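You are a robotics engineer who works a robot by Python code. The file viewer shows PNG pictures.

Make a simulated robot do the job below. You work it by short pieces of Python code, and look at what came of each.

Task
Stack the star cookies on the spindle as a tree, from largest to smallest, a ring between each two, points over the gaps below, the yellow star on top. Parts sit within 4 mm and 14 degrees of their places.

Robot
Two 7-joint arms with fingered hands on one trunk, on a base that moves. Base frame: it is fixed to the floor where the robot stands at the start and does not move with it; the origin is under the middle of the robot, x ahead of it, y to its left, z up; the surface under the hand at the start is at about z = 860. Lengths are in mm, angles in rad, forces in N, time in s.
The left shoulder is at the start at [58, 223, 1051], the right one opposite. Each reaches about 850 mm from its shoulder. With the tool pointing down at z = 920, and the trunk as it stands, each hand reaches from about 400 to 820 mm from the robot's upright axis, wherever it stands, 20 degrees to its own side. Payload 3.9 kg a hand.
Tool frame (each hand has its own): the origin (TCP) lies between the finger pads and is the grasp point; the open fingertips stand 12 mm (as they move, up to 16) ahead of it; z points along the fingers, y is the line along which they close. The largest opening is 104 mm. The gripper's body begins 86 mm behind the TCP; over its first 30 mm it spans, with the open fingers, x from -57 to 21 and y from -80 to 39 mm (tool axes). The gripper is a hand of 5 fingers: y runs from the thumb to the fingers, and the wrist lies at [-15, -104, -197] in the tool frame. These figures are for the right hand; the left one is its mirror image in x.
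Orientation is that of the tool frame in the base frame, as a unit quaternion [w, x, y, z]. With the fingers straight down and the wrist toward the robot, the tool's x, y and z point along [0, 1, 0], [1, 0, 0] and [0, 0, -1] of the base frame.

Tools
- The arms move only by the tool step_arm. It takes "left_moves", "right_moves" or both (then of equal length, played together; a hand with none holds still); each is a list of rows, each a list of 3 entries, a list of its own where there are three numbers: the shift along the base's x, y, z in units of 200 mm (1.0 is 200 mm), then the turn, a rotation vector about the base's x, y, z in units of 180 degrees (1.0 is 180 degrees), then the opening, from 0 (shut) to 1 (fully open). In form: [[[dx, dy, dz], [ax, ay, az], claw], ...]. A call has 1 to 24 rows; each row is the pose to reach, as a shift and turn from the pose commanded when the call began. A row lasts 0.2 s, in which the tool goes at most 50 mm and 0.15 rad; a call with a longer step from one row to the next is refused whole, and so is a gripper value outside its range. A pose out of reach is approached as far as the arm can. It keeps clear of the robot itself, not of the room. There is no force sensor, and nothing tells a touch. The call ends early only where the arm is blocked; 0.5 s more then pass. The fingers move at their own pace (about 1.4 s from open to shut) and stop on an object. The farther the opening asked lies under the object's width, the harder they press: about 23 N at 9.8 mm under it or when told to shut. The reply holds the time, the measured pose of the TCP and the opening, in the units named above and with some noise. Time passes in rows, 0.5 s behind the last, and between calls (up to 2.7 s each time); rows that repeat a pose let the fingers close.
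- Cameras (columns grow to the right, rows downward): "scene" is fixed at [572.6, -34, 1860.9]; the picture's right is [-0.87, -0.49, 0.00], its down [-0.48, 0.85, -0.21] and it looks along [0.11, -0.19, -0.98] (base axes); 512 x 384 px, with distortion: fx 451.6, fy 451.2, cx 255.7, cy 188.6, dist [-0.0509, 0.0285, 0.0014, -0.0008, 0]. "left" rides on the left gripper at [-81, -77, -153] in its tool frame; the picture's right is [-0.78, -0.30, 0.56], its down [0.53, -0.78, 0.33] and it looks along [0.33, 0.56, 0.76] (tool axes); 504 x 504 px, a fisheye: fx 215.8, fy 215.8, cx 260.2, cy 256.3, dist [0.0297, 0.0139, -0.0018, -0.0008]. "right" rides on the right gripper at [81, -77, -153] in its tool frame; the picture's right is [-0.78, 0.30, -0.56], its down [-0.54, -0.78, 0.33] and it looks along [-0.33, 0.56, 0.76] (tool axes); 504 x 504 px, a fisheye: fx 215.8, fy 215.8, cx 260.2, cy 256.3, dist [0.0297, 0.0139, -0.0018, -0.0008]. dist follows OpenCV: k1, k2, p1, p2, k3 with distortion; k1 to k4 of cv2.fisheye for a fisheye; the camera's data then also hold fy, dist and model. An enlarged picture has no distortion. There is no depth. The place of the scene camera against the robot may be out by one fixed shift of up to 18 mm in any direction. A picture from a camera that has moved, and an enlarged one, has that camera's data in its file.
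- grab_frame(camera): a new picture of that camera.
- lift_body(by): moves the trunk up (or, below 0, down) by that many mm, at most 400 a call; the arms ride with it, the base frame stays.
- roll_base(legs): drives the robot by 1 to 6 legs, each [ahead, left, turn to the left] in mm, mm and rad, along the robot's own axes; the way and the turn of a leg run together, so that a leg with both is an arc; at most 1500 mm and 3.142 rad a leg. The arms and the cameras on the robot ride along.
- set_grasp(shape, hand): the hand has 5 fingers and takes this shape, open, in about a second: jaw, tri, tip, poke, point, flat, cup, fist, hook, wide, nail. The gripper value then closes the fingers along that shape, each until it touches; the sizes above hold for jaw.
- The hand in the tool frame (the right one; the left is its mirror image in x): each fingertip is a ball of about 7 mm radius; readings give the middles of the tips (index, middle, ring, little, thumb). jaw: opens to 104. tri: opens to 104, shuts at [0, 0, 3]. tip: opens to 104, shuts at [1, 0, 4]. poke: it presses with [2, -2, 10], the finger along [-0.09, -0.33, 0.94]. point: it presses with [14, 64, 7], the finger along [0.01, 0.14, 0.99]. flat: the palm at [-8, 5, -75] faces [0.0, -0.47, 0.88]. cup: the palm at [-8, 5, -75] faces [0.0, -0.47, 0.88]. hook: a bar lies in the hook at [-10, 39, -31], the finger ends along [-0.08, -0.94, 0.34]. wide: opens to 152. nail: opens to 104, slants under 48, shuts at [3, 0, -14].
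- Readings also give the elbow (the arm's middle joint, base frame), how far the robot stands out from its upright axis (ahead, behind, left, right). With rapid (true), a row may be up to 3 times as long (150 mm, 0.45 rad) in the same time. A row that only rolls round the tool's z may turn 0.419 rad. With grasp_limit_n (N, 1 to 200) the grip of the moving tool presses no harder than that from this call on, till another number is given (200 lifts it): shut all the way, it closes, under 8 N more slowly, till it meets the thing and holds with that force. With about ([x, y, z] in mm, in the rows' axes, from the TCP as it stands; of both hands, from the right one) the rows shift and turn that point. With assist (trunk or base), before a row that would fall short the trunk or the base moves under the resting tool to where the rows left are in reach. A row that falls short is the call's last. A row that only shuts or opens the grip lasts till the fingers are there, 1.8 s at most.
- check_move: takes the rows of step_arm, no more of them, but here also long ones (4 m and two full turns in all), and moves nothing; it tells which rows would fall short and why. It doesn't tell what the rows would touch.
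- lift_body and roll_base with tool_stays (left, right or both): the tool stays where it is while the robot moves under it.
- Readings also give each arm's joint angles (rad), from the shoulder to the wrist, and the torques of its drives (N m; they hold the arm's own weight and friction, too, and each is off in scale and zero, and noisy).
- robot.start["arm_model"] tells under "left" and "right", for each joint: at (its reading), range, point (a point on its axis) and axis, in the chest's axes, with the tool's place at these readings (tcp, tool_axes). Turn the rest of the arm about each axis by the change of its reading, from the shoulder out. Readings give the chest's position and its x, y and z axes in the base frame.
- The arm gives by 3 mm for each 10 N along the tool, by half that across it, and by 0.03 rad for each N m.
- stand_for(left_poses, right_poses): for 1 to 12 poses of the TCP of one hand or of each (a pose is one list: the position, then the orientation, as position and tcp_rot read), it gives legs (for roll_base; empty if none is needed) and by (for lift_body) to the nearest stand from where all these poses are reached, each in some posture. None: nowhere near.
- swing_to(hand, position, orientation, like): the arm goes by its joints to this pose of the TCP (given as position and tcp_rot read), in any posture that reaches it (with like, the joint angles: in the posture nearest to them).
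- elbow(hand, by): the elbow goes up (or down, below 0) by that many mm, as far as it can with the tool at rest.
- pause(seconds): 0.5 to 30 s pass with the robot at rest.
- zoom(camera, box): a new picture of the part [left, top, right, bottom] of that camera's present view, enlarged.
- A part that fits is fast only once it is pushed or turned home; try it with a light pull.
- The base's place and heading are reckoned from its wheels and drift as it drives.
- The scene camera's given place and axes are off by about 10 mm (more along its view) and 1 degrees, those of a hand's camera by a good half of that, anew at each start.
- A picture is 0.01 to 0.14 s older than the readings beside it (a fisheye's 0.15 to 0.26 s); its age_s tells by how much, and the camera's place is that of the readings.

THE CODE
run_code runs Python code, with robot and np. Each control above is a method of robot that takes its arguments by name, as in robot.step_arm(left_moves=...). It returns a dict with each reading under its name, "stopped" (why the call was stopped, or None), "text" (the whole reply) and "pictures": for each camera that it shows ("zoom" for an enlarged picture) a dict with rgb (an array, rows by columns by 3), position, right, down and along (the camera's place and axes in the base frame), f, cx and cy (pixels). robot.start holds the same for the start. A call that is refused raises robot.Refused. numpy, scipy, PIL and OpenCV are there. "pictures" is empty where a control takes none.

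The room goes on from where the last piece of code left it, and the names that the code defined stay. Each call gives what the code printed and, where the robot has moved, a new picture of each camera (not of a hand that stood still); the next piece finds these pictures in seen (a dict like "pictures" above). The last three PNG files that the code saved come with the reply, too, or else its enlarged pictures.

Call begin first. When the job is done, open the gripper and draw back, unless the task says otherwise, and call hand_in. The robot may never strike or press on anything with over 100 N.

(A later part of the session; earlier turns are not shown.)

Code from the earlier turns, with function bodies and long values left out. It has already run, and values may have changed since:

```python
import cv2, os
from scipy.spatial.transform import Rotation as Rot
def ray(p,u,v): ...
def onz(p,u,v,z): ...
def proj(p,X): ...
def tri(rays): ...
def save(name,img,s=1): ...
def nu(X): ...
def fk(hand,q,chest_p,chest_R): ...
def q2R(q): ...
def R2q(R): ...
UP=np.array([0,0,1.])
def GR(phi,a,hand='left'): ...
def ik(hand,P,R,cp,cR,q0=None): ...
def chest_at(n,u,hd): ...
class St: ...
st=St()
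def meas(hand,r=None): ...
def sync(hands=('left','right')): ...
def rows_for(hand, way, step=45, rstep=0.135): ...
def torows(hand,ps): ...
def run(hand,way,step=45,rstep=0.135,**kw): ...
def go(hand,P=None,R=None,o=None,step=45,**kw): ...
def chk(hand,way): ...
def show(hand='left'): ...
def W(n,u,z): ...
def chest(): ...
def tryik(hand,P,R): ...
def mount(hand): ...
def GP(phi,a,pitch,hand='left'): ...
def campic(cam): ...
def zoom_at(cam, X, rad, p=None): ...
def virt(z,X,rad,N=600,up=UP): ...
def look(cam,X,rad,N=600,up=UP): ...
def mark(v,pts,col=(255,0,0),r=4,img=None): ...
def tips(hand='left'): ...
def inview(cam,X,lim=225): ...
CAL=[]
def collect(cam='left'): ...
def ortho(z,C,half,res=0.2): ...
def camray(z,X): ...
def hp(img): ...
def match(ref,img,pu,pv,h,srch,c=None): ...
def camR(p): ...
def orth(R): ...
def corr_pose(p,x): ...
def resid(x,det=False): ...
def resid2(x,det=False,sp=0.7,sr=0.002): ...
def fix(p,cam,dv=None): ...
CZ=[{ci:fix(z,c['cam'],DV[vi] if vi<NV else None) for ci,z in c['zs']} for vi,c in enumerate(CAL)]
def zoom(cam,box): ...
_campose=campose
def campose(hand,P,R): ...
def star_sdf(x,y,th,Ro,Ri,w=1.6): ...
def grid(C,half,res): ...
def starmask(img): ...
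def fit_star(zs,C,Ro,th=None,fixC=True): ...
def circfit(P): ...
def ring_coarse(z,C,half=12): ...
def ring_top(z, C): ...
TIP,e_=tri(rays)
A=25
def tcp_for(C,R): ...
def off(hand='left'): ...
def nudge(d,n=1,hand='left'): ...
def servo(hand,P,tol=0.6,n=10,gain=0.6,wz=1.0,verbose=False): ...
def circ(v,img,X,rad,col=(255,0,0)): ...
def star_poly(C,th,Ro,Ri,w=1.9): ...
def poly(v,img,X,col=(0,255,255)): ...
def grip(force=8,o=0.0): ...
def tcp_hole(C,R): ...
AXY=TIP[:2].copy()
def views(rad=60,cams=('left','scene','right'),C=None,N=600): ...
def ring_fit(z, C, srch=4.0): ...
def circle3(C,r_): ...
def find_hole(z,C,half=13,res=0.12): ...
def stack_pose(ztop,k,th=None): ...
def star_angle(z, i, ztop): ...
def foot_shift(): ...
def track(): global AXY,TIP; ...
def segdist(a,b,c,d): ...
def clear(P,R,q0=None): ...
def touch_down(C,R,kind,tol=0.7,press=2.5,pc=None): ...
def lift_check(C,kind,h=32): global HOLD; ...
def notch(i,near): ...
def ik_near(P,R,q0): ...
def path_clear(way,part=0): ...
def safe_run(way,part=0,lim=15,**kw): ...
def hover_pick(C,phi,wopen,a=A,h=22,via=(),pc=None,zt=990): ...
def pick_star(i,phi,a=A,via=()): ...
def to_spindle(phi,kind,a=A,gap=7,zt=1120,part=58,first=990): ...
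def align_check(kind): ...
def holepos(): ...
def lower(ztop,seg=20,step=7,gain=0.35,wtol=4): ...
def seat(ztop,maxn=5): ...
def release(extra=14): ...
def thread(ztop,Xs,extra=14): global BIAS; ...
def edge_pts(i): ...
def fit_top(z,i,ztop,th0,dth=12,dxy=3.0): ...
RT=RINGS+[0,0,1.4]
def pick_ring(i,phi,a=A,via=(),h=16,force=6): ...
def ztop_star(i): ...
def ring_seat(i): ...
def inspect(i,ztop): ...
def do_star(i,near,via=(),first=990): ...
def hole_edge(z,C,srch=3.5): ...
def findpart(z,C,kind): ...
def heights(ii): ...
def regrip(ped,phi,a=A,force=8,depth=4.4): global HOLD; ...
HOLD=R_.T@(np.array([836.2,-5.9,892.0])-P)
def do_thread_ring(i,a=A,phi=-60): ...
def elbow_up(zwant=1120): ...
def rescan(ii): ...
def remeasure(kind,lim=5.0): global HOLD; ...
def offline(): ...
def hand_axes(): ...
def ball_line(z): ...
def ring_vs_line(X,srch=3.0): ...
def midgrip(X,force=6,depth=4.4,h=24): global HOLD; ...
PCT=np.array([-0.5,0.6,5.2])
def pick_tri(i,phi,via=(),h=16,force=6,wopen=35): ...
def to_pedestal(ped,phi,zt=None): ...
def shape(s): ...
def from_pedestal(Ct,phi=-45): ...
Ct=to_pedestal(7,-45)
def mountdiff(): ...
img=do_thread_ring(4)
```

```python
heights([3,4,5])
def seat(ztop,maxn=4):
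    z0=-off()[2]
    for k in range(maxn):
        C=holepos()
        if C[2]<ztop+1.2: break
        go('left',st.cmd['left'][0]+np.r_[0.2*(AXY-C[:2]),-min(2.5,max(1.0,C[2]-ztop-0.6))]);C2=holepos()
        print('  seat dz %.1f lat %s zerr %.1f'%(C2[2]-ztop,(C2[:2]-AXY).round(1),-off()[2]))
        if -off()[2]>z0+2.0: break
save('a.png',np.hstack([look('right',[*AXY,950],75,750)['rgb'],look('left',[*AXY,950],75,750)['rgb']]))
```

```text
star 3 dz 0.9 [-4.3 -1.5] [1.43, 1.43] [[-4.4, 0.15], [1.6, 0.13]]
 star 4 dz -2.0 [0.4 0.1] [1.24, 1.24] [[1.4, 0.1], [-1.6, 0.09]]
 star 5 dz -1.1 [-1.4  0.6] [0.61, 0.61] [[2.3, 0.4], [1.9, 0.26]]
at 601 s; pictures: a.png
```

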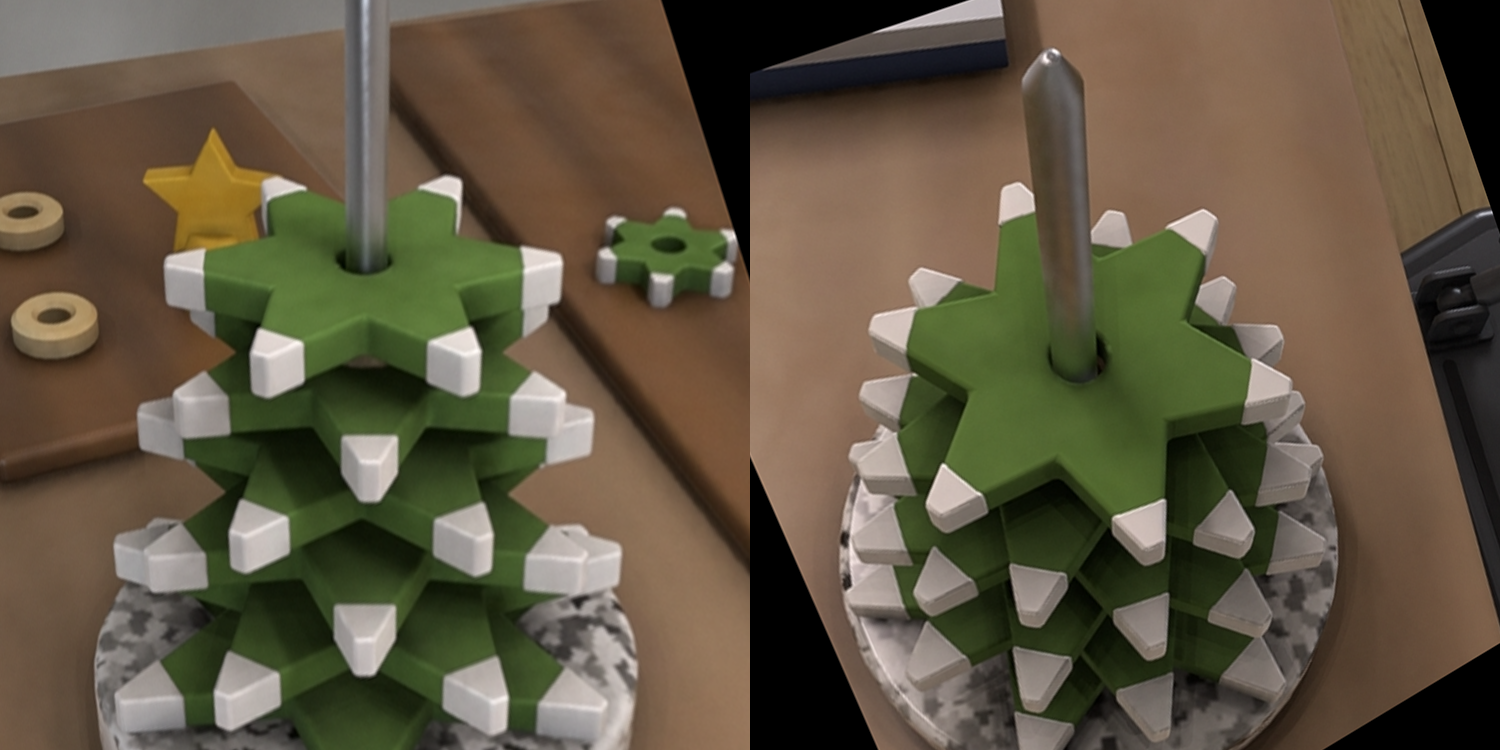

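```python
zt_=zoom_at('scene',[732,-84,895],45);zl_=zoom_at('left',[732,-84,895],45);zr_=zoom_at('right',[732,-84,895],45)
VT=[virt(z,[732,-84,895],40,600) for z in (zt_,zl_)]+[virt(CZ[12][5],[732,-84,895],40,600)]
save('a.png',np.hstack([v['rgb'] for v in VT]))
def topper_cloud(C=(732.5,-84),az=-67):
    e=np.array([np.cos(np.radians(az)),np.sin(np.radians(az)),0]);n_=np.cross(UP,e);C=np.r_[C,868.7];pts=[]
    for h in np.arange(0,24,3): pts+=list(circle3(C+h*UP,11)[::3])
    for h,w in ((18,13),(24,12),(30,11),(36,17),(41,21),(46,5),(56,0)):
        for s_ in np.linspace(-w,w,7):
            for t in (-4,4): pts.append(C+h*UP+s_*e+t*n_)
    return np.array(pts)
def hand_cloud(kind):
    ch=[[(0,-25.5,5,9),(-2,-34,-11,11),(-5,-41,-50,11),(-8,-38,-95,15)],[(26,42,-33,8),(26,13,-35,8),(25,-6,-55,8)],[(41,40,-42,8),(39,12,-43,8),(36,-8,-62,8)],[(26,42,-33,8),(26,38,-78,9)],[(41,40,-42,8),(44,36,-78,9)]]
    if kind=='tri': ch+=[[(x,24.5,5,8),(x,36,-11,8),(x,41,-34,8.5),(x,38,-78,9)] for x in (-10,9)]
    else: ch+=[[(-1,24.5,5,8),(-3,36,-11,8),(-6,41,-34,8.5),(-11,38,-78,9)],[(9,38,-78,9),(9,42,-32,8),(9,12,-32,8),(9,-4,-50,8)]]
    out=[]
    for c_ in ch:
        for a_,b_ in zip(c_,c_[1:]): out+=[np.array(a_)+(np.array(b_)-a_)*t for t in np.linspace(0,1,7)]
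    return np.array(out)
def grasp_room(i,phi,others,kind='tri',a=0):
    R=GR(phi,a);P=RT[i]-R@PCT;H=hand_cloud(kind);X=P+H[:,:3]@R.T
    def dist(cl): return min(np.min(np.linalg.norm((X+[0,0,dz])[:,None]-cl[None],axis=2)-H[:,3:]) for dz in (0,10,20,30,40,50))
    return dist(topper_cloud()),min([dist(circle3(RT[j]-[0,0,1],12)) for j in others]+[99]),P,R
for i in (4,5,6):
    for phi in (-110,-95,-80,-65,-50,-35,-20,0,15):
        dt,dr,P,R=grasp_room(i,phi,[j for j in (4,5,6,7) if j!=i])
        if dt>2: print(i,phi,'topper %.0f rings %.0f'%(dt,dr),clear(P,R))
```

```text
4 -110 topper 15 rings -3 e0 m0.65 q7 -0.88 fore 222 hand 152 cam 195
4 -95 topper 20 rings -4 e0 m0.73 q7 -0.59 fore 212 hand 151 cam 170
4 -80 topper 12 rings -6 e0 m0.61 q7 -0.25 fore 197 hand 148 cam 142
4 -65 topper 3 rings 1 e0 m0.51 q7 0.13 fore 178 hand 144 cam 113
5 -110 topper 6 rings -7 e0 m0.70 q7 -0.79 fore 190 hand 122 cam 163
5 -35 topper 3 rings 13 e0 m0.32 q7 0.99 fore 100 hand 97 cam 27
5 -20 topper 10 rings 6 e0 m0.30 q7 1.31 fore 74 hand 77 cam 10
5 0 topper 12 rings -2 e0 m0.33 q7 1.73 fore 37 hand 42 cam 25
5 15 topper 6 rings -6 e0 m0.27 q7 2.02 fore 12 hand 17 cam 38
at 601 s; pictures: a.png
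```

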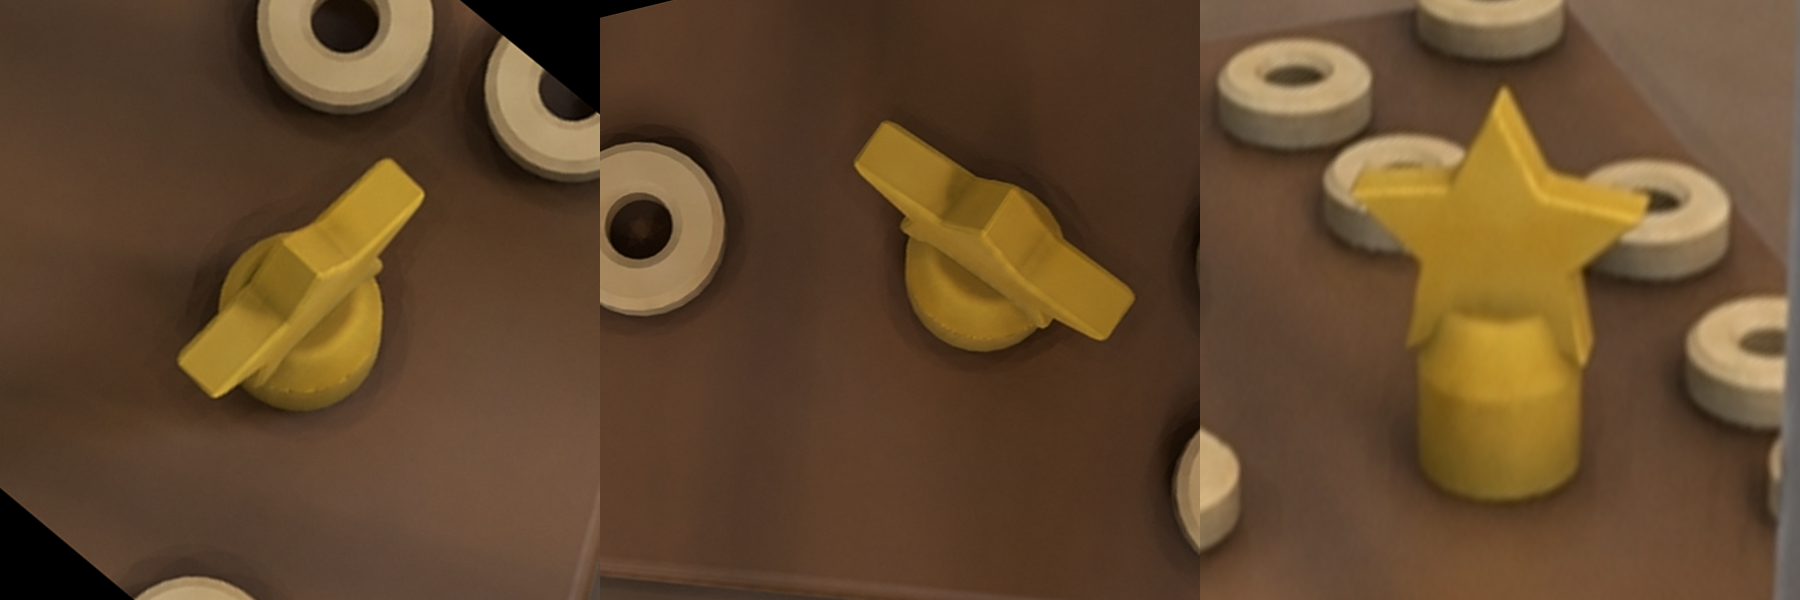

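```python
def T2(a_,b_): return tri([ray(VT[0],*a_),ray(VT[1],*b_)])
pts_=[T2((284,240),(415,187)),T2((320,277),(387,237)),T2((386,158),(534,297)),T2((425,193),(503,340)),T2((178,362),(286,121)),T2((216,398),(254,165))]
for p_ in pts_: print(p_)
print(tri([ray(VT[0],302,258.5),ray(VT[2],305,87)]),tri([ray(VT[0],405.5,175.5),ray(VT[2],447,200)]),tri([ray(VT[0],197,380),ray(VT[2],156,183)]))
for phi in (-170,-157,-140,-10,0,10,23):
    for a_ in (0,15):
        print(phi,a_,clear(np.array([732.5,-84,914]),GR(phi,a_)))
for phi in (-20,-40): print('put',phi,clear(np.array([810,-10,914]),GR(phi,0)))
print(chk('left',[([760,-120,1040],GR(-20,0)),([732.5,-84,1000],GR(23,0)),([732.5,-84,914],None)]))
```

```text
(array([744.415, -82.117, 909.345]), [6.86, 6.86])
(array([739.654, -85.167, 898.748]), [6.63, 6.63])
(array([ 754.078, -100.245,  888.224]), [6.53, 6.53])
(array([ 748.555, -103.506,  882.364]), [6.4, 6.4])
(array([736.03 , -63.962, 893.576]), [6.68, 6.68])
(array([729.889, -66.936, 890.666]), [6.48, 6.48])
(array([731.74 , -84.497, 926.815]), [0.47, 0.47]) (array([ 740.167, -101.684,  912.088]), [0.15, 0.15]) (array([723.501, -66.796, 910.843]), [0.06, 0.06])
-170 0 e0 m0.18 q7 -1.76 fore 198 hand 124 cam 199
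-170 15 e0 m0.07 q7 -1.67 fore 179 hand 116 cam 187
-157 0 e0 m0.27 q7 -1.56 fore 207 hand 128 cam 208
-157 15 e0 m0.13 q7 -1.47 fore 197 hand 123 cam 202
-140 0 e0 m0.40 q7 -1.29 fore 215 hand 132 cam 214
-140 15 e0 m0.24 q7 -1.22 fore 216 hand 132 cam 213
-10 0 e0 m0.19 q7 1.45 fore 103 hand 99 cam 28
-10 15 e0 m0.16 q7 1.46 fore 149 hand 128 cam 71
0 0 e0 m0.21 q7 1.66 fore 86 hand 85 cam 23
0 15 e0 m0.13 q7 1.68 fore 132 hand 120 cam 60
10 0 e0 m0.22 q7 1.86 fore 69 hand 71 cam 28
10 15 e0 m0.12 q7 1.90 fore 113 hand 109 cam 53
23 0 e0 m0.16 q7 2.11 fore 48 hand 51 cam 44
23 15 e0 m0.14 q7 2.18 fore 87 hand 88 cam 51
put -20 e0 m0.41 q7 0.88 fore 209 hand 211 cam 140
put -40 e0 m0.49 q7 0.42 fore 244 hand 229 cam 168
every row is in reach
left fingertips at the last pose, as now bent (base frame): [[763.0, -71.0, 909.0], [725.0, -78.0, 960.0], [716.0, -64.0, 968.0], [710.0, -54.0, 975.0], [700.0, -98.0, 910.0]]
at 601 s; pictures: scene
```

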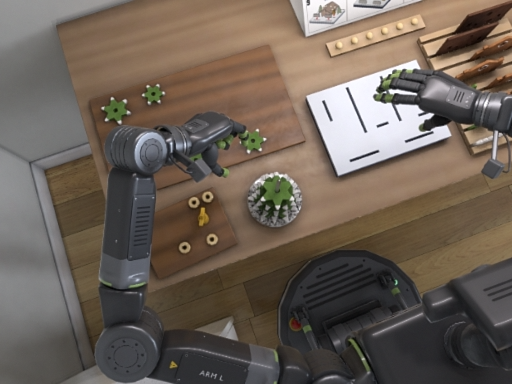

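```python
st.r=robot.pause(seconds=0.5)
TOP=np.array([731.8,-84.3,868.7]);PCY=np.array([0,-0.3,5.2])
shape('tri')
Ry=GR(-154.4,0);Py=TOP+[0,0,37]-Ry@PCY
print(clear(np.array([860,-380,914.]),GR(-40,0)))
safe_run([([760,-130,1030],None,22/104),([Py[0],Py[1],1020],Ry,None),(Py+[0,0,45],None,None,20)],step=30,rstep=0.1)
servo('left',Py+[0,0,40],tol=1.2,wz=0.3,n=3);st.r=robot.pause(seconds=0.5);show()
ims=[]
for cam in ('left','right','scene'):
    v=look(cam,TOP+[0,0,50],50,600);ims.append(mark(v,np.vstack([tips()[[0,1,4]],[[731.74,-84.5,926.8],[740.2,-101.7,912],[723.5,-66.8,911]]]),r=2))
save('a.png',np.hstack(ims))
```

```text
e0 m0.80 q7 0.64 fore 74 hand 153 cam 192
clear {'fore': 218, 'hand': 121, 'cam': 177, 'part': 64, 'elbow_z': 1077}
left t 608.5 P [731.2 -85.1 950.7] err [-0.305  0.805 -1.6  ] rot err [-0.29  0.18  0.13] w 22.1 elbow [673.4, 200.0, 1072.7] q [1.878, 1.122, -1.445, 1.539, 2.293, -1.792, -1.45]
at 609 s; pictures: scene, left, a.png
```

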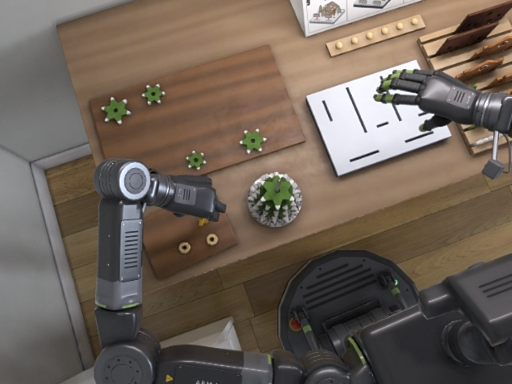

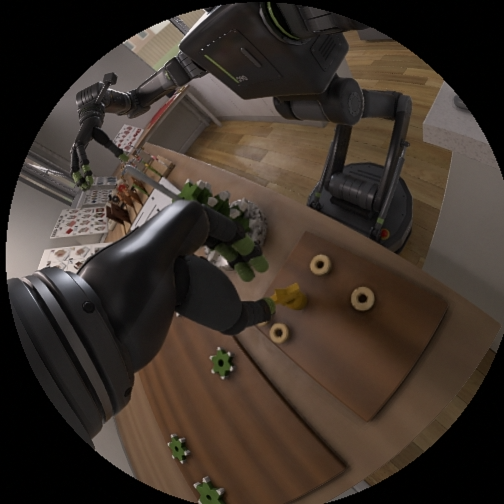

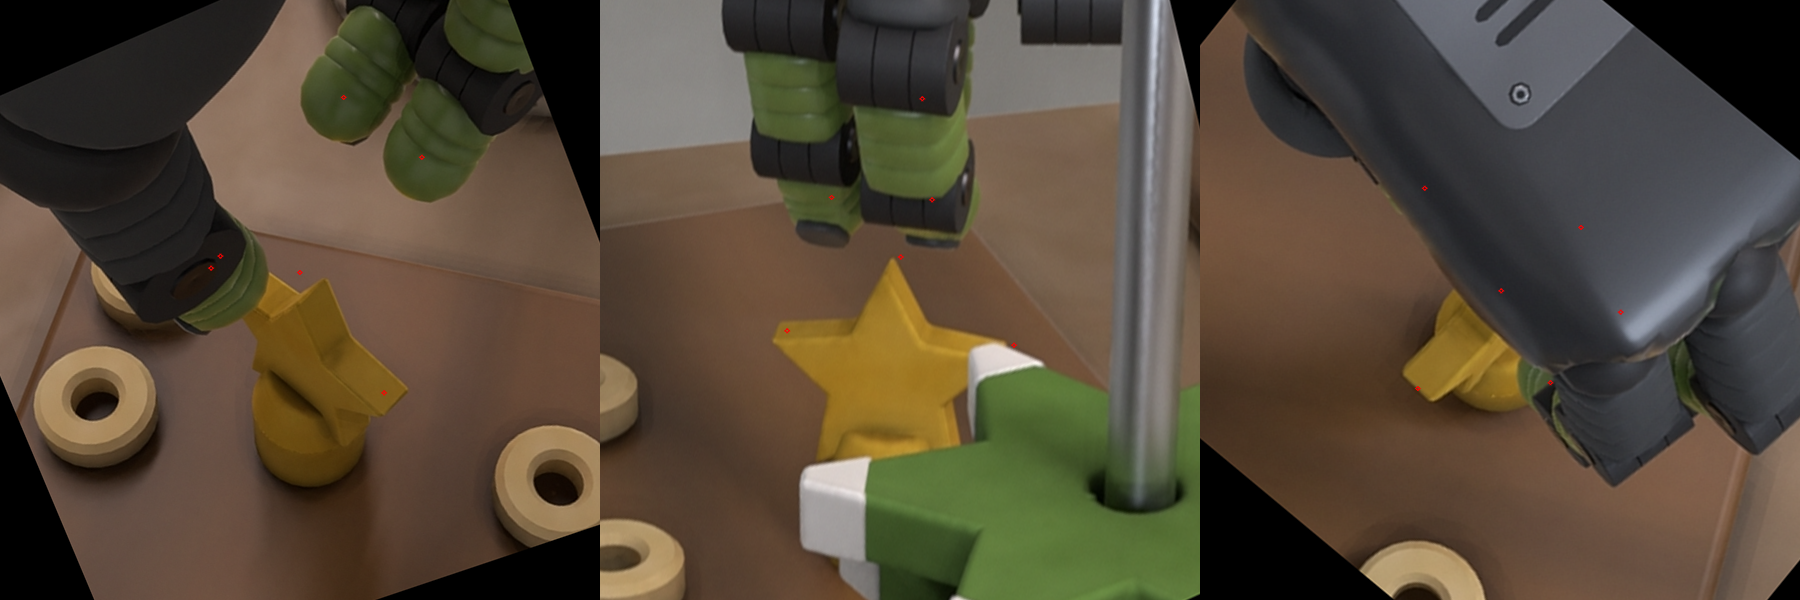

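```python
x0,y0=hand_axes();Py2=Py-0.8*x0
go('left',st.cmd['left'][0]+(Py2-meas('left')[0]),step=7);st.r=robot.pause(seconds=0.5);print(meas('left')[0]-Py2)
i0=look('left',TOP+[0,0,35],40,500)['rgb']
grip(6);Pgy,Rgy=meas('left');cgy=st.cmd['left'][0].copy()
i1=look('left',TOP+[0,0,35],40,500)['rgb']
go('left',st.cmd['left'][0]+[0,0,30],step=6);st.r=robot.pause(seconds=0.5);print(st.r['left_width'])
i2=look('left',TOP+[0,0,65],40,500)['rgb'];i3=look('right',TOP+[0,0,65],45,500)['rgb']
save('a.png',np.hstack([i0,i1,i2,i3]))
```

```text
[2.018 0.109 0.6  ]
grip w 4.3 [-8.3, 7.8, 4.2] [0.4, -11.1, 3.0] P [733.2 -83.6 911.6] t 613.4
3.0
at 615 s; pictures: scene, left, a.png
```

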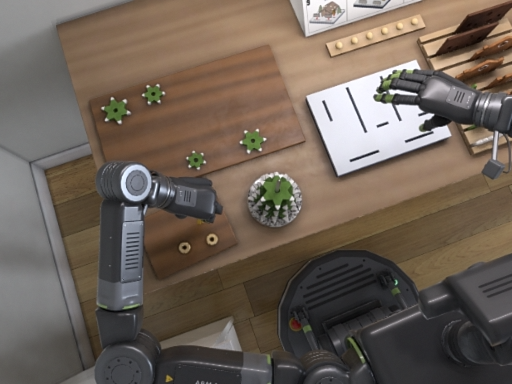

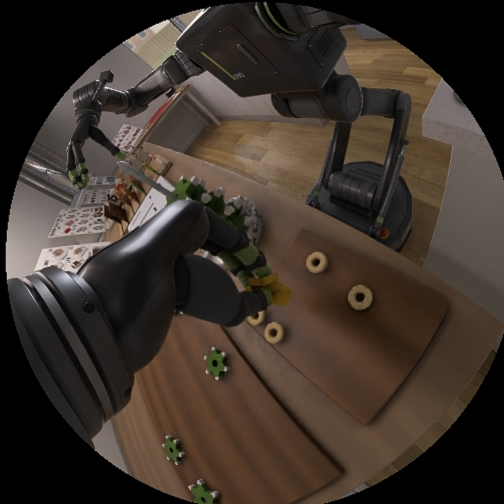

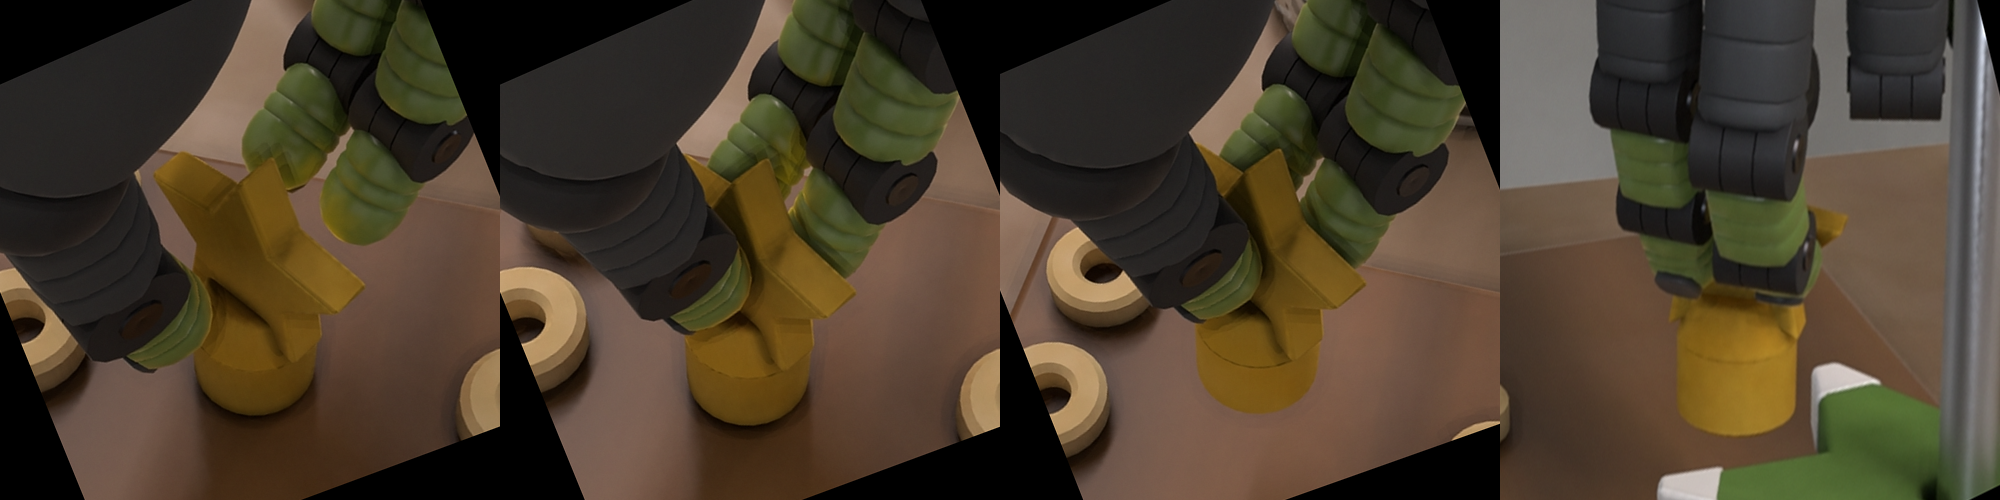

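```python
HY=Rgy.T@(TOP-Pgy);print('topper foot in tool',HY)
TOP2=np.array([860,-380,868.7]);R2=GR(-50,0);P2=TOP2-R2@HY;c=st.cmd['left'][0]
safe_run([([c[0],c[1],1010],None,None,20),([820,-170,1010],GR(-90,0),None),([P2[0],P2[1],990],R2,None),(P2+[0,0,12],None,None,15)],step=30,rstep=0.09,part=25)
st.r=robot.pause(seconds=0.5);show();i0=look('right',TOP2+[0,0,45],45,500)['rgb']
d=P2-meas('left')[0];go('left',st.cmd['left'][0]+[0,0,d[2]+3],step=4)
for k in range(3):
    d=P2-meas('left')[0];print(d,-off())
    if d[2]>-0.6: break
    go('left',st.cmd['left'][0]+[0,0,max(d[2],-2)])
st.r=robot.pause(seconds=0.5)
save('a.png',np.hstack([i0,look('right',TOP2+[0,0,30],45,500)['rgb'],look('left',TOP2+[0,0,30],40,500)['rgb']]))
```

```text
topper foot in tool [-0.118  1.347 42.907]
clear {'fore': 91, 'hand': 131, 'cam': 120, 'part': 117, 'elbow_z': 1072}
left t 623.1 P [ 857.8 -378.5  923.2] err [-1.425  0.392 -0.407] rot err [-0.1  -0.4   0.24] w 2.9 elbow [693.9, -5.4, 1111.2] q [1.983, 0.49, -1.759, 1.124, 1.504, -1.0, 0.476]
[ 0.625  0.708 -2.093] [-0.625 -0.708 -1.314]
[ 0.425 -0.992  0.107] [-0.425  0.992 -1.514]
at 625 s; pictures: scene, left, a.png
```

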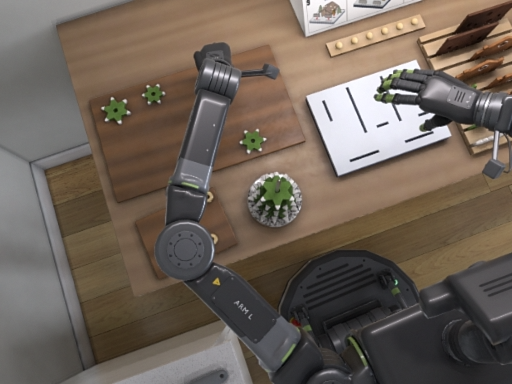

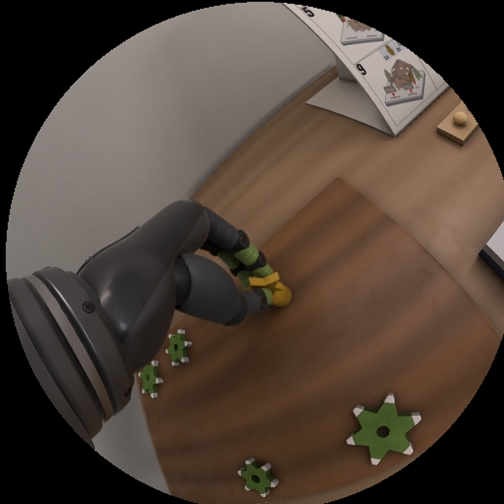

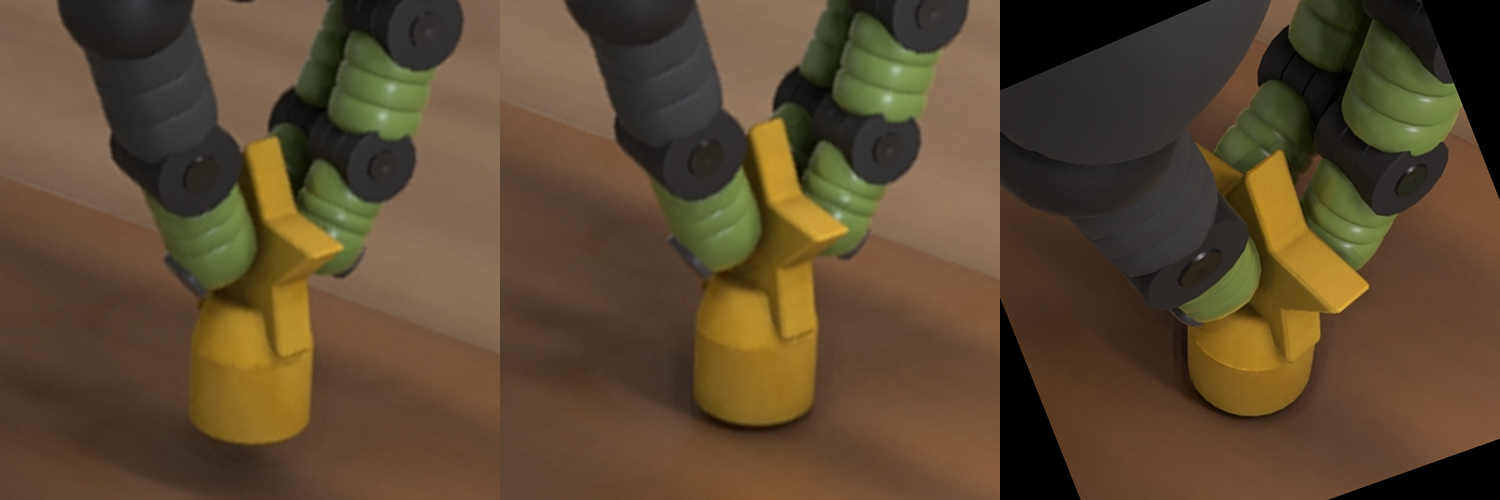

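```python
go('left',st.cmd['left'][0]+[0,0,-0.8]);go('left',o=24/104);run('left',[(None,None,None)]*3)
c=st.cmd['left'][0];run('left',[(c+[0,0,40],None,None,8),([c[0],c[1],990],None,None,20)]);st.r=robot.pause(seconds=0.5)
save('a.png',np.hstack([look('right',TOP2+[0,0,30],45,500)['rgb'],look('left',TOP2+[0,0,30],40,500)['rgb']]))
def topper_cloud(): return np.array([TOP2])
for i in (4,5,6):
    for phi in (-70,-60,-50,-40,-30):
        dt,dr,P,R=grasp_room(i,phi,[j for j in (4,5,6,7) if j!=i]);print(i,phi,'rings %.0f'%dr,clear(P,R))
```

```text
4 -70 rings -1 e0 m0.53 q7 0.00 fore 185 hand 145 cam 123
4 -60 rings 3 e0 m0.47 q7 0.26 fore 171 hand 142 cam 104
4 -50 rings 7 e0 m0.41 q7 0.51 fore 156 hand 139 cam 84
4 -40 rings 12 e0 m0.37 q7 0.76 fore 140 hand 134 cam 67
4 -30 rings 16 e0 m0.34 q7 0.98 fore 123 hand 124 cam 51
5 -70 rings 7 e0 m0.48 q7 0.12 fore 152 hand 114 cam 93
5 -60 rings 11 e0 m0.42 q7 0.38 fore 139 hand 111 cam 73
5 -50 rings 15 e0 m0.37 q7 0.63 fore 124 hand 107 cam 54
5 -40 rings 15 e0 m0.33 q7 0.87 fore 108 hand 101 cam 35
5 -30 rings 11 e0 m0.31 q7 1.09 fore 91 hand 91 cam 19
6 -70 rings 33 e0 m0.22 q7 0.06 fore 201 hand 136 cam 166
6 -60 rings 37 e0 m0.16 q7 0.35 fore 193 hand 134 cam 149
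6 -50 rings 38 e0 m0.11 q7 0.63 fore 183 hand 132 cam 131
6 -40 rings 37 e0 m0.06 q7 0.88 fore 171 hand 129 cam 112
6 -30 rings 32 e0 m0.03 q7 1.09 fore 158 hand 126 cam 93
at 631 s; pictures: scene, left, a.png
```

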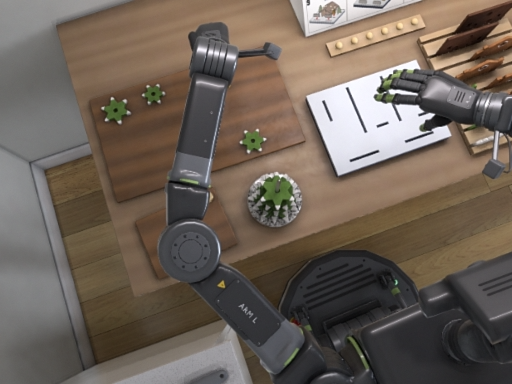

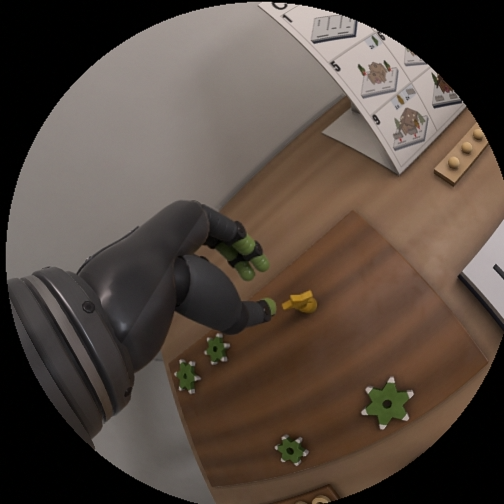

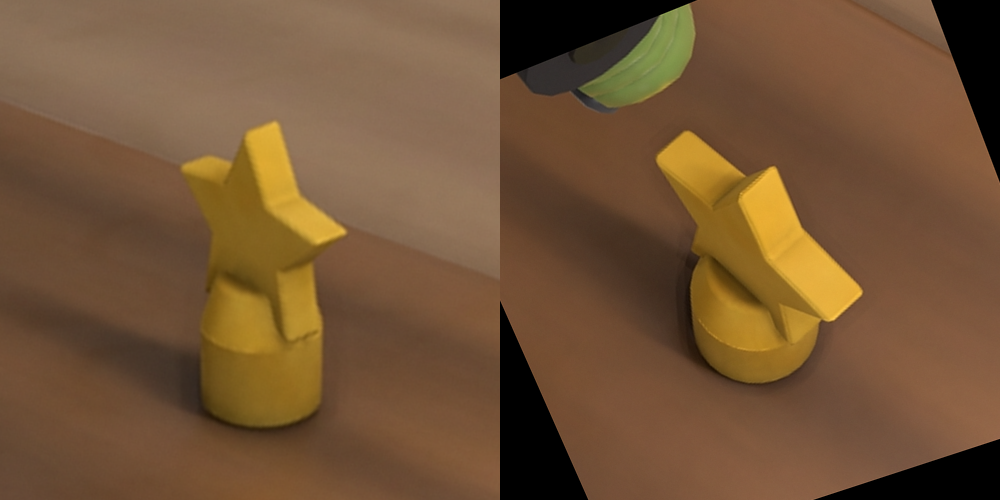

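```python
ia=pick_tri(4,-42,via=[([850,-200,1010],None,35/104)])
Ct=to_pedestal(7,-45);ib=from_pedestal(Ct)
save('b.png',np.hstack([ia[:,500:],ib]))
elbow_up(1100) if False else None
img=do_thread_ring(5);save('a.png',img)
```

```text
clear {'fore': 121, 'hand': 144, 'cam': 70, 'part': 135, 'elbow_z': 1075}
left t 635.8 P [ 770.4 -102.3  905.1] err [-0.125  1.13  -0.28 ] rot err [ 0.14 -0.31 -0.1 ] w 30.6 elbow [628.8, 269.9, 1075.5] q [2.07, 1.382, -1.758, 2.129, 1.276, -1.155, 0.735]
ring seen [-0.95  0.7   0.  ]
down [-0.8 -0.6 -0.6] zerr -0.2
grip w 13.9 [-9.2, 12.3, 5.2] [0.0, -16.6, 2.7] P [ 768.1 -103.9  883.4] t 642.7
lifted, hold [1.927 2.988 5.458] w 13.7
set down [-0.9  0.1 -1.6]
on pedestal [-1.05 -0.3   0.  ]
  line [-2.8 -1.5] ex 0.2 ey 1.7 ez -0.0
  line [-1.7 -0.6] ex 0.1 ey -0.2 ez -0.1
grip w 21.9 [-0.4, 15.1, 4.1] [0.3, -17.3, 2.1] P [735.2 -10.1 888.3] t 671.1
  gripped: line [-1.7 -0.9] ex -0.0
lifted, hold [-1.921 -1.053  2.193] w 21.9
  lifted: line [-3.1 -2.1] ex -0.1
clear {'fore': 214, 'hand': 88, 'cam': 205, 'part': 130, 'elbow_z': 1021}
hold [-0.422  2.682  1.513] w 20.6 hole-axis: reading [-0.6 -0.5] scene [-2.3 -1. ] z 1081.8
1071[-0.1 -0.4] w20.4 1063[-1.2 -0.3] w20.6 1054[-1.4 -1.1] w21.0
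1026[-0.6  1. ] w21.1 997[-0.7  0.7] w22.4 995[ 0.1 -0.1] w22.3
  seat dz 2.1 lat [ 0.3 -0.4] zerr -0.5
  seat dz 2.8 lat [-1. -1.] zerr 1.7
foot shift [-3.12 -1.03] deg -0.23 n 8 res 0.06
star 5 off axis [-1.2  0.3] angle error 2.2 score 0.40
at 695 s; pictures: scene, left, b.png, a.png
```

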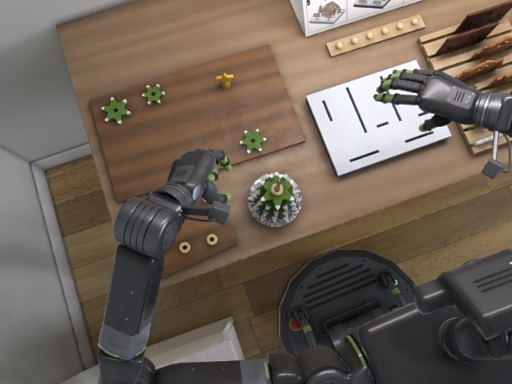

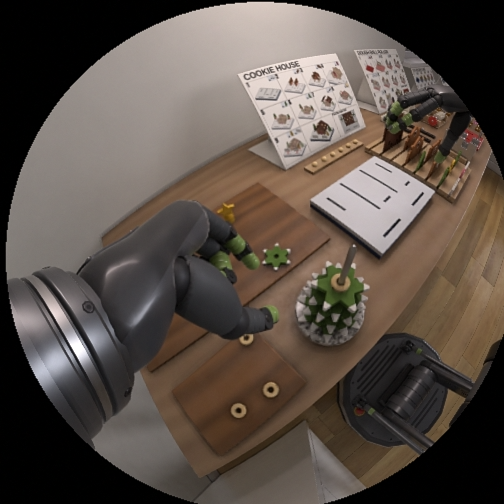

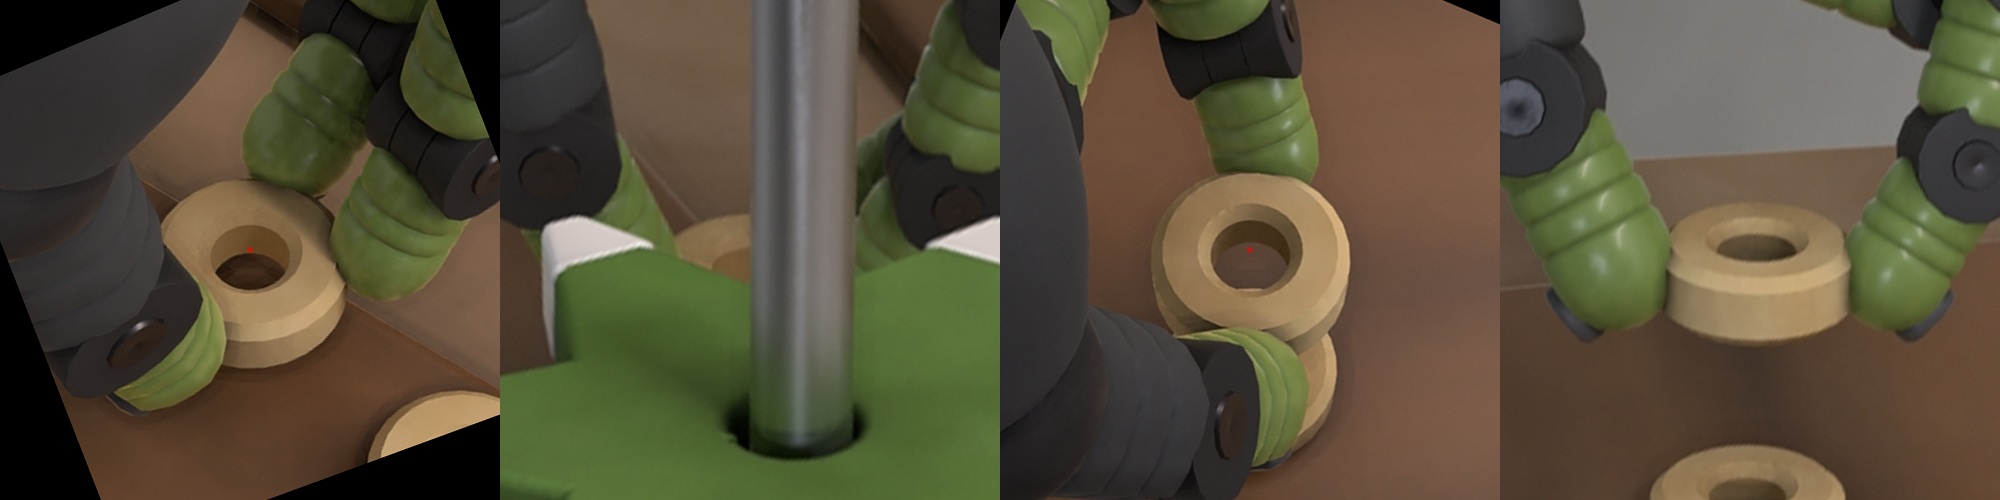

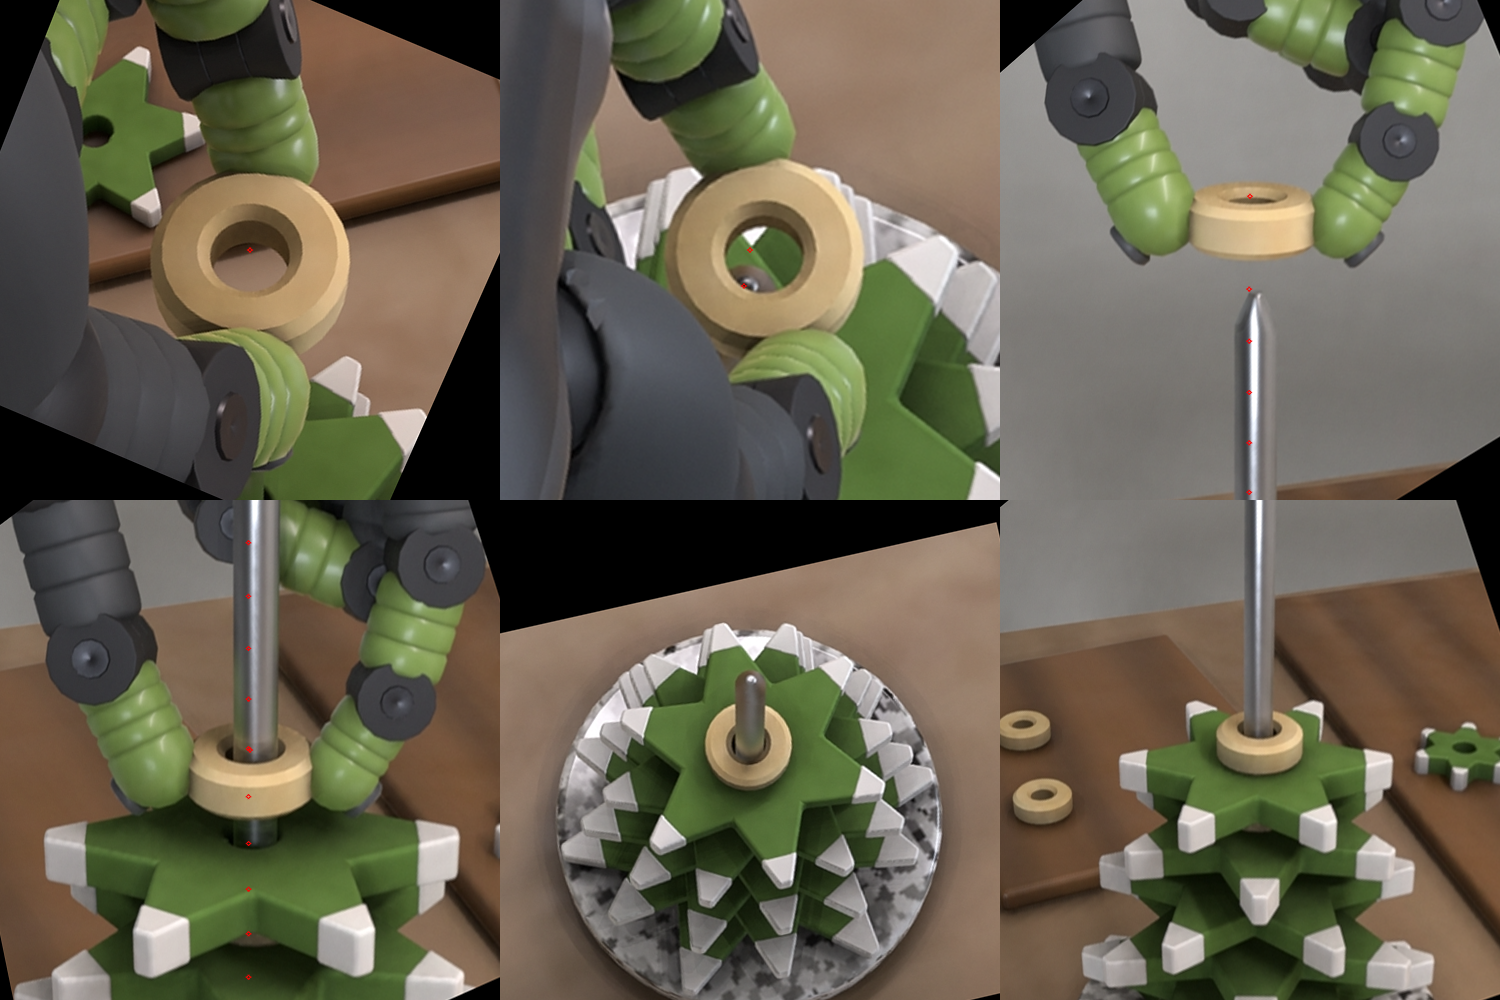

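```python
elbow_up()
do_star(6,-10,via=[([880,-150,1010],GR(-30,A),None)])
```

```text
elbow 1076.4 -> [634.1, 251.4, 1117.4] tcp moved [0.4 0.1 0. ]
clear {'fore': 227, 'hand': 128, 'cam': 177, 'part': 71, 'elbow_z': 1090}
left t 702.6 P [1045.1 -191.6  905. ] err [ 1.805 -0.295 -1.982] rot err [-0.08 -0.01 -0.28] w 54.7 elbow [701.2, 83.4, 1090.1] q [1.95, 0.77, -1.941, 0.785, 1.885, -0.756, 0.588]
star seen [-0.053  2.475  0.   ]
down [-0.5 -0.1 -0.7] zerr -0.4
grip w 35.6 [-0.5, 21.4, 4.1] [-0.9, -29.5, 3.1] P [1041.3 -191.9  881.6] t 710.5
lifted, hold [ 0.159 -2.354  4.594] w 36.8
clear {'fore': 206, 'hand': 88, 'cam': 203, 'part': 195, 'elbow_z': 1103}
hold [-0.04  -1.552  4.692] w 35.0 hole-axis: reading [ 0.5 -0.8] scene [ 0.8 -1.3] z 1079.8
1072[ 1.1 -1.1] w35.0 1063[ 1.2 -0. ] w35.0 1053[ 1.4 -0.8] w35.0
1026[-1.1 -1.7] w35.0 999[ 0.1 -0.4] w35.0
  seat dz 0.8 lat [-0.9  0.8] zerr -1.0
foot shift [-3.12 -1.03] deg -0.24 n 8 res 0.06
star 6 off axis [-0.5  0.4] angle error -0.3 score 0.37
at 731 s; pictures: scene, left, a.png
```

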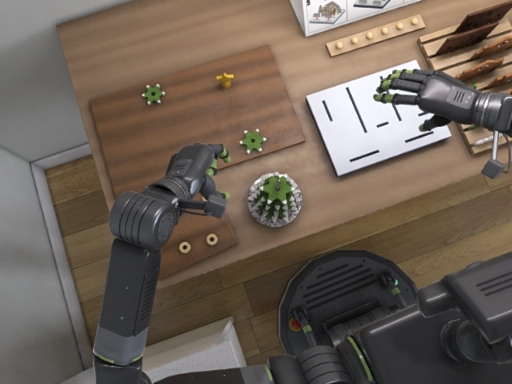

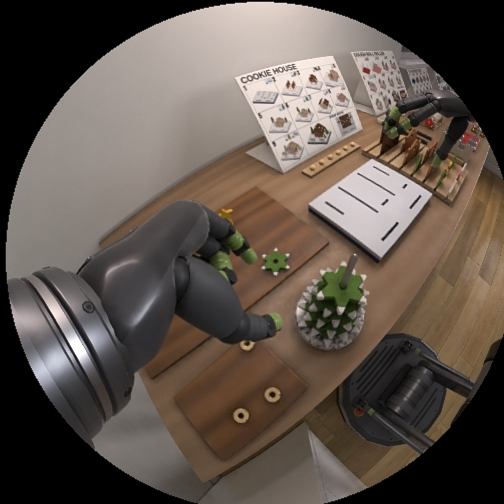

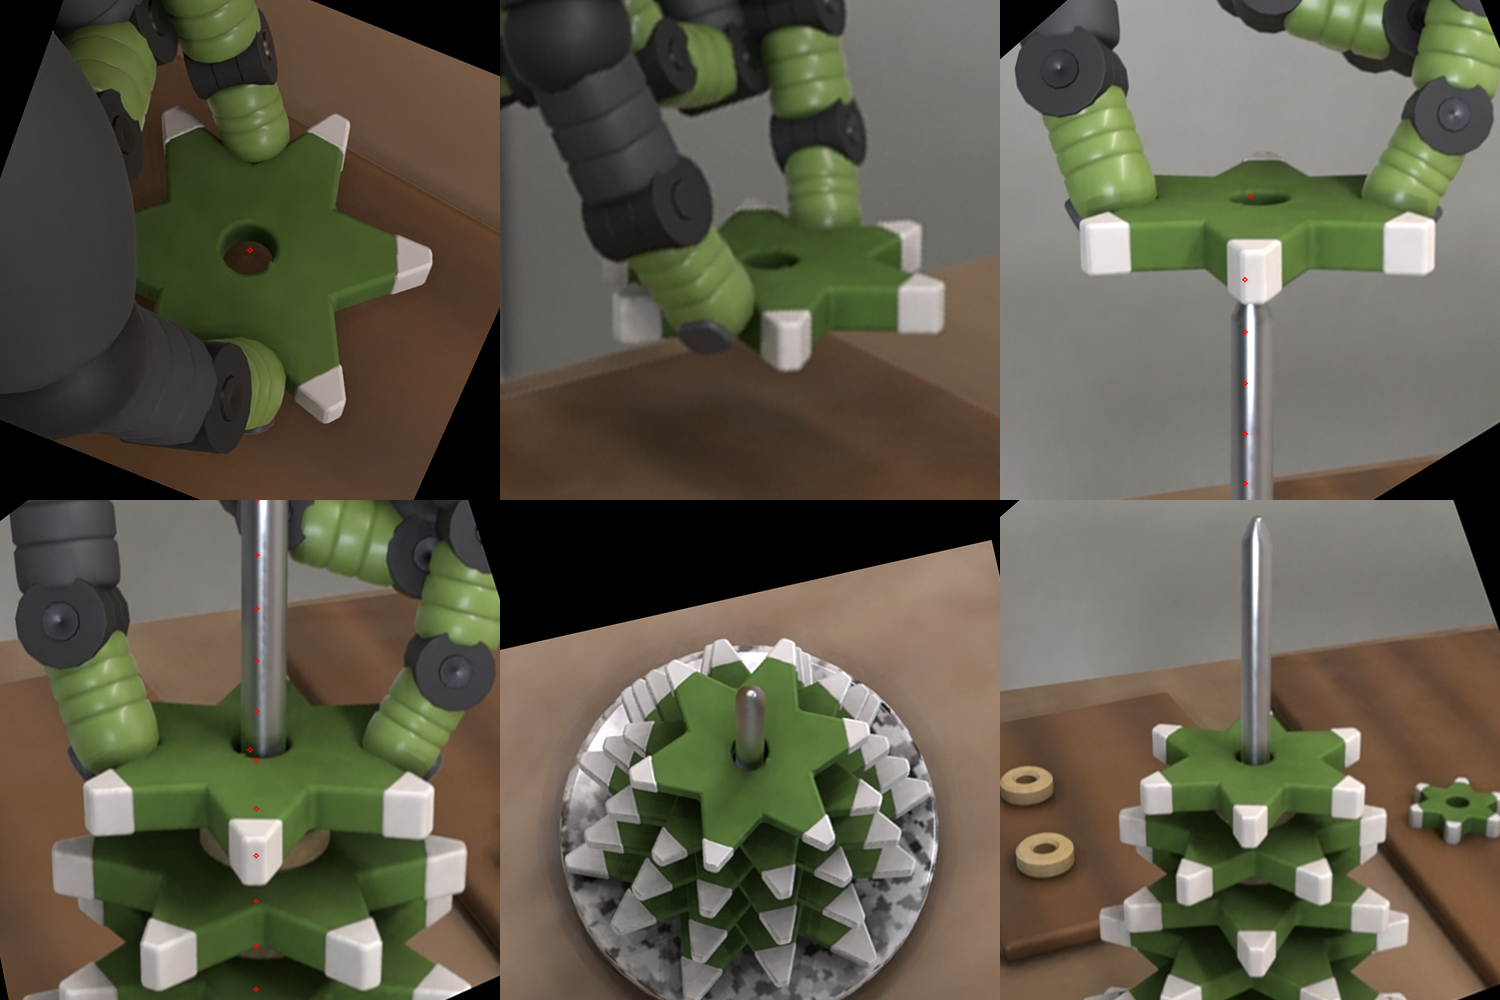

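```python
def vline(v,img,X,col=(255,0,0)):
    u=proj(v,[X+[0,0,8],X-[0,0,45]]);cv2.line(img,tuple(np.round(u[0]*16).astype(int)),tuple(np.round(u[1]*16).astype(int)),col,1,cv2.LINE_AA,4)
def side_check(C=None,rad=32):
    st.r=robot.pause(seconds=0.5);C=holepos() if C is None else C;ims=[]
    for cam in ('left','right'):
        v=look(cam,C-[0,0,14],rad,640);im=mark(v,[C,TIP],r=2);vline(v,im,C,(0,255,255));ims.append(im)
        print(cam,'picture right is',v['right'][:2].round(2))
    return np.hstack(ims)
def to_spindle_tri(phi=-90,gap=7,zt=1120):
    Rp=GR(phi,0);c=st.cmd['left'][0];Ph=tcp_hole(TIP+[0,0,9+gap],Rp);d=c[:2]-AXY;D=np.linalg.norm(d);v=AXY+d/D*min(D,150)
    safe_run([([c[0],c[1],990],None,None),([v[0],v[1],zt],GR(-70,0),None),([Ph[0],Ph[1],zt],Rp,None)],part=30,step=35,rstep=0.1)
    go('left',st.cmd['left'][0]+(Ph+[0,0,6]-meas('left')[0]),step=10);st.r=robot.pause(seconds=0.5);remeasure('ring')
    Ph=tcp_hole(TIP+[0,0,9+gap],meas('left')[1]);servo('left',Ph,tol=0.9,wz=0.2,n=4,gain=0.5);st.r=robot.pause(seconds=0.5);remeasure('ring')
    print('hold',HOLD,'w',st.r['left_width'],'hole-axis',(holepos()[:2]-AXY).round(1),holepos()[2]);return side_check()
go('left',[760,-125,1040],GR(-58,0),rstep=0.1);shape('tri');rescan([5])
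ia=pick_tri(5,-60);img=to_spindle_tri();save('a.png',img)
```

```text
ring 5 moved [ 0.  -0.2] score 0.032
clear {'fore': 142, 'hand': 121, 'cam': 73, 'part': 105, 'elbow_z': 1087}
left t 737.1 P [ 750.3 -129.4  904.5] err [ 0.047 -0.807 -1.12 ] rot err [-0.22 -0.06 -0.45] w 36.3 elbow [635.2, 263.1, 1084.1] q [2.278, 1.34, -1.967, 2.091, 1.499, -1.007, 0.389]
ring seen [-2.05  0.6   0.  ]
down [-0.7  1.7 -1. ] zerr -0.9
grip w 15.5 [-9.3, 11.5, 3.0] [0.2, -18.3, 4.4] P [ 749.9 -127.5  884. ] t 746.2
lifted, hold [ 1.154 -0.191  6.07 ] w 16.2
clear {'fore': 146, 'hand': 93, 'cam': 74, 'part': 103, 'elbow_z': 1091}
hold [ 1.603 -0.641  6.069] w 15.0 hole-axis [ 0.4 -1.6] 1082.6273248067896
left picture right is [-0.73 -0.69]
right picture right is [ 0.51 -0.86]
at 754 s; pictures: scene, left, a.png
```

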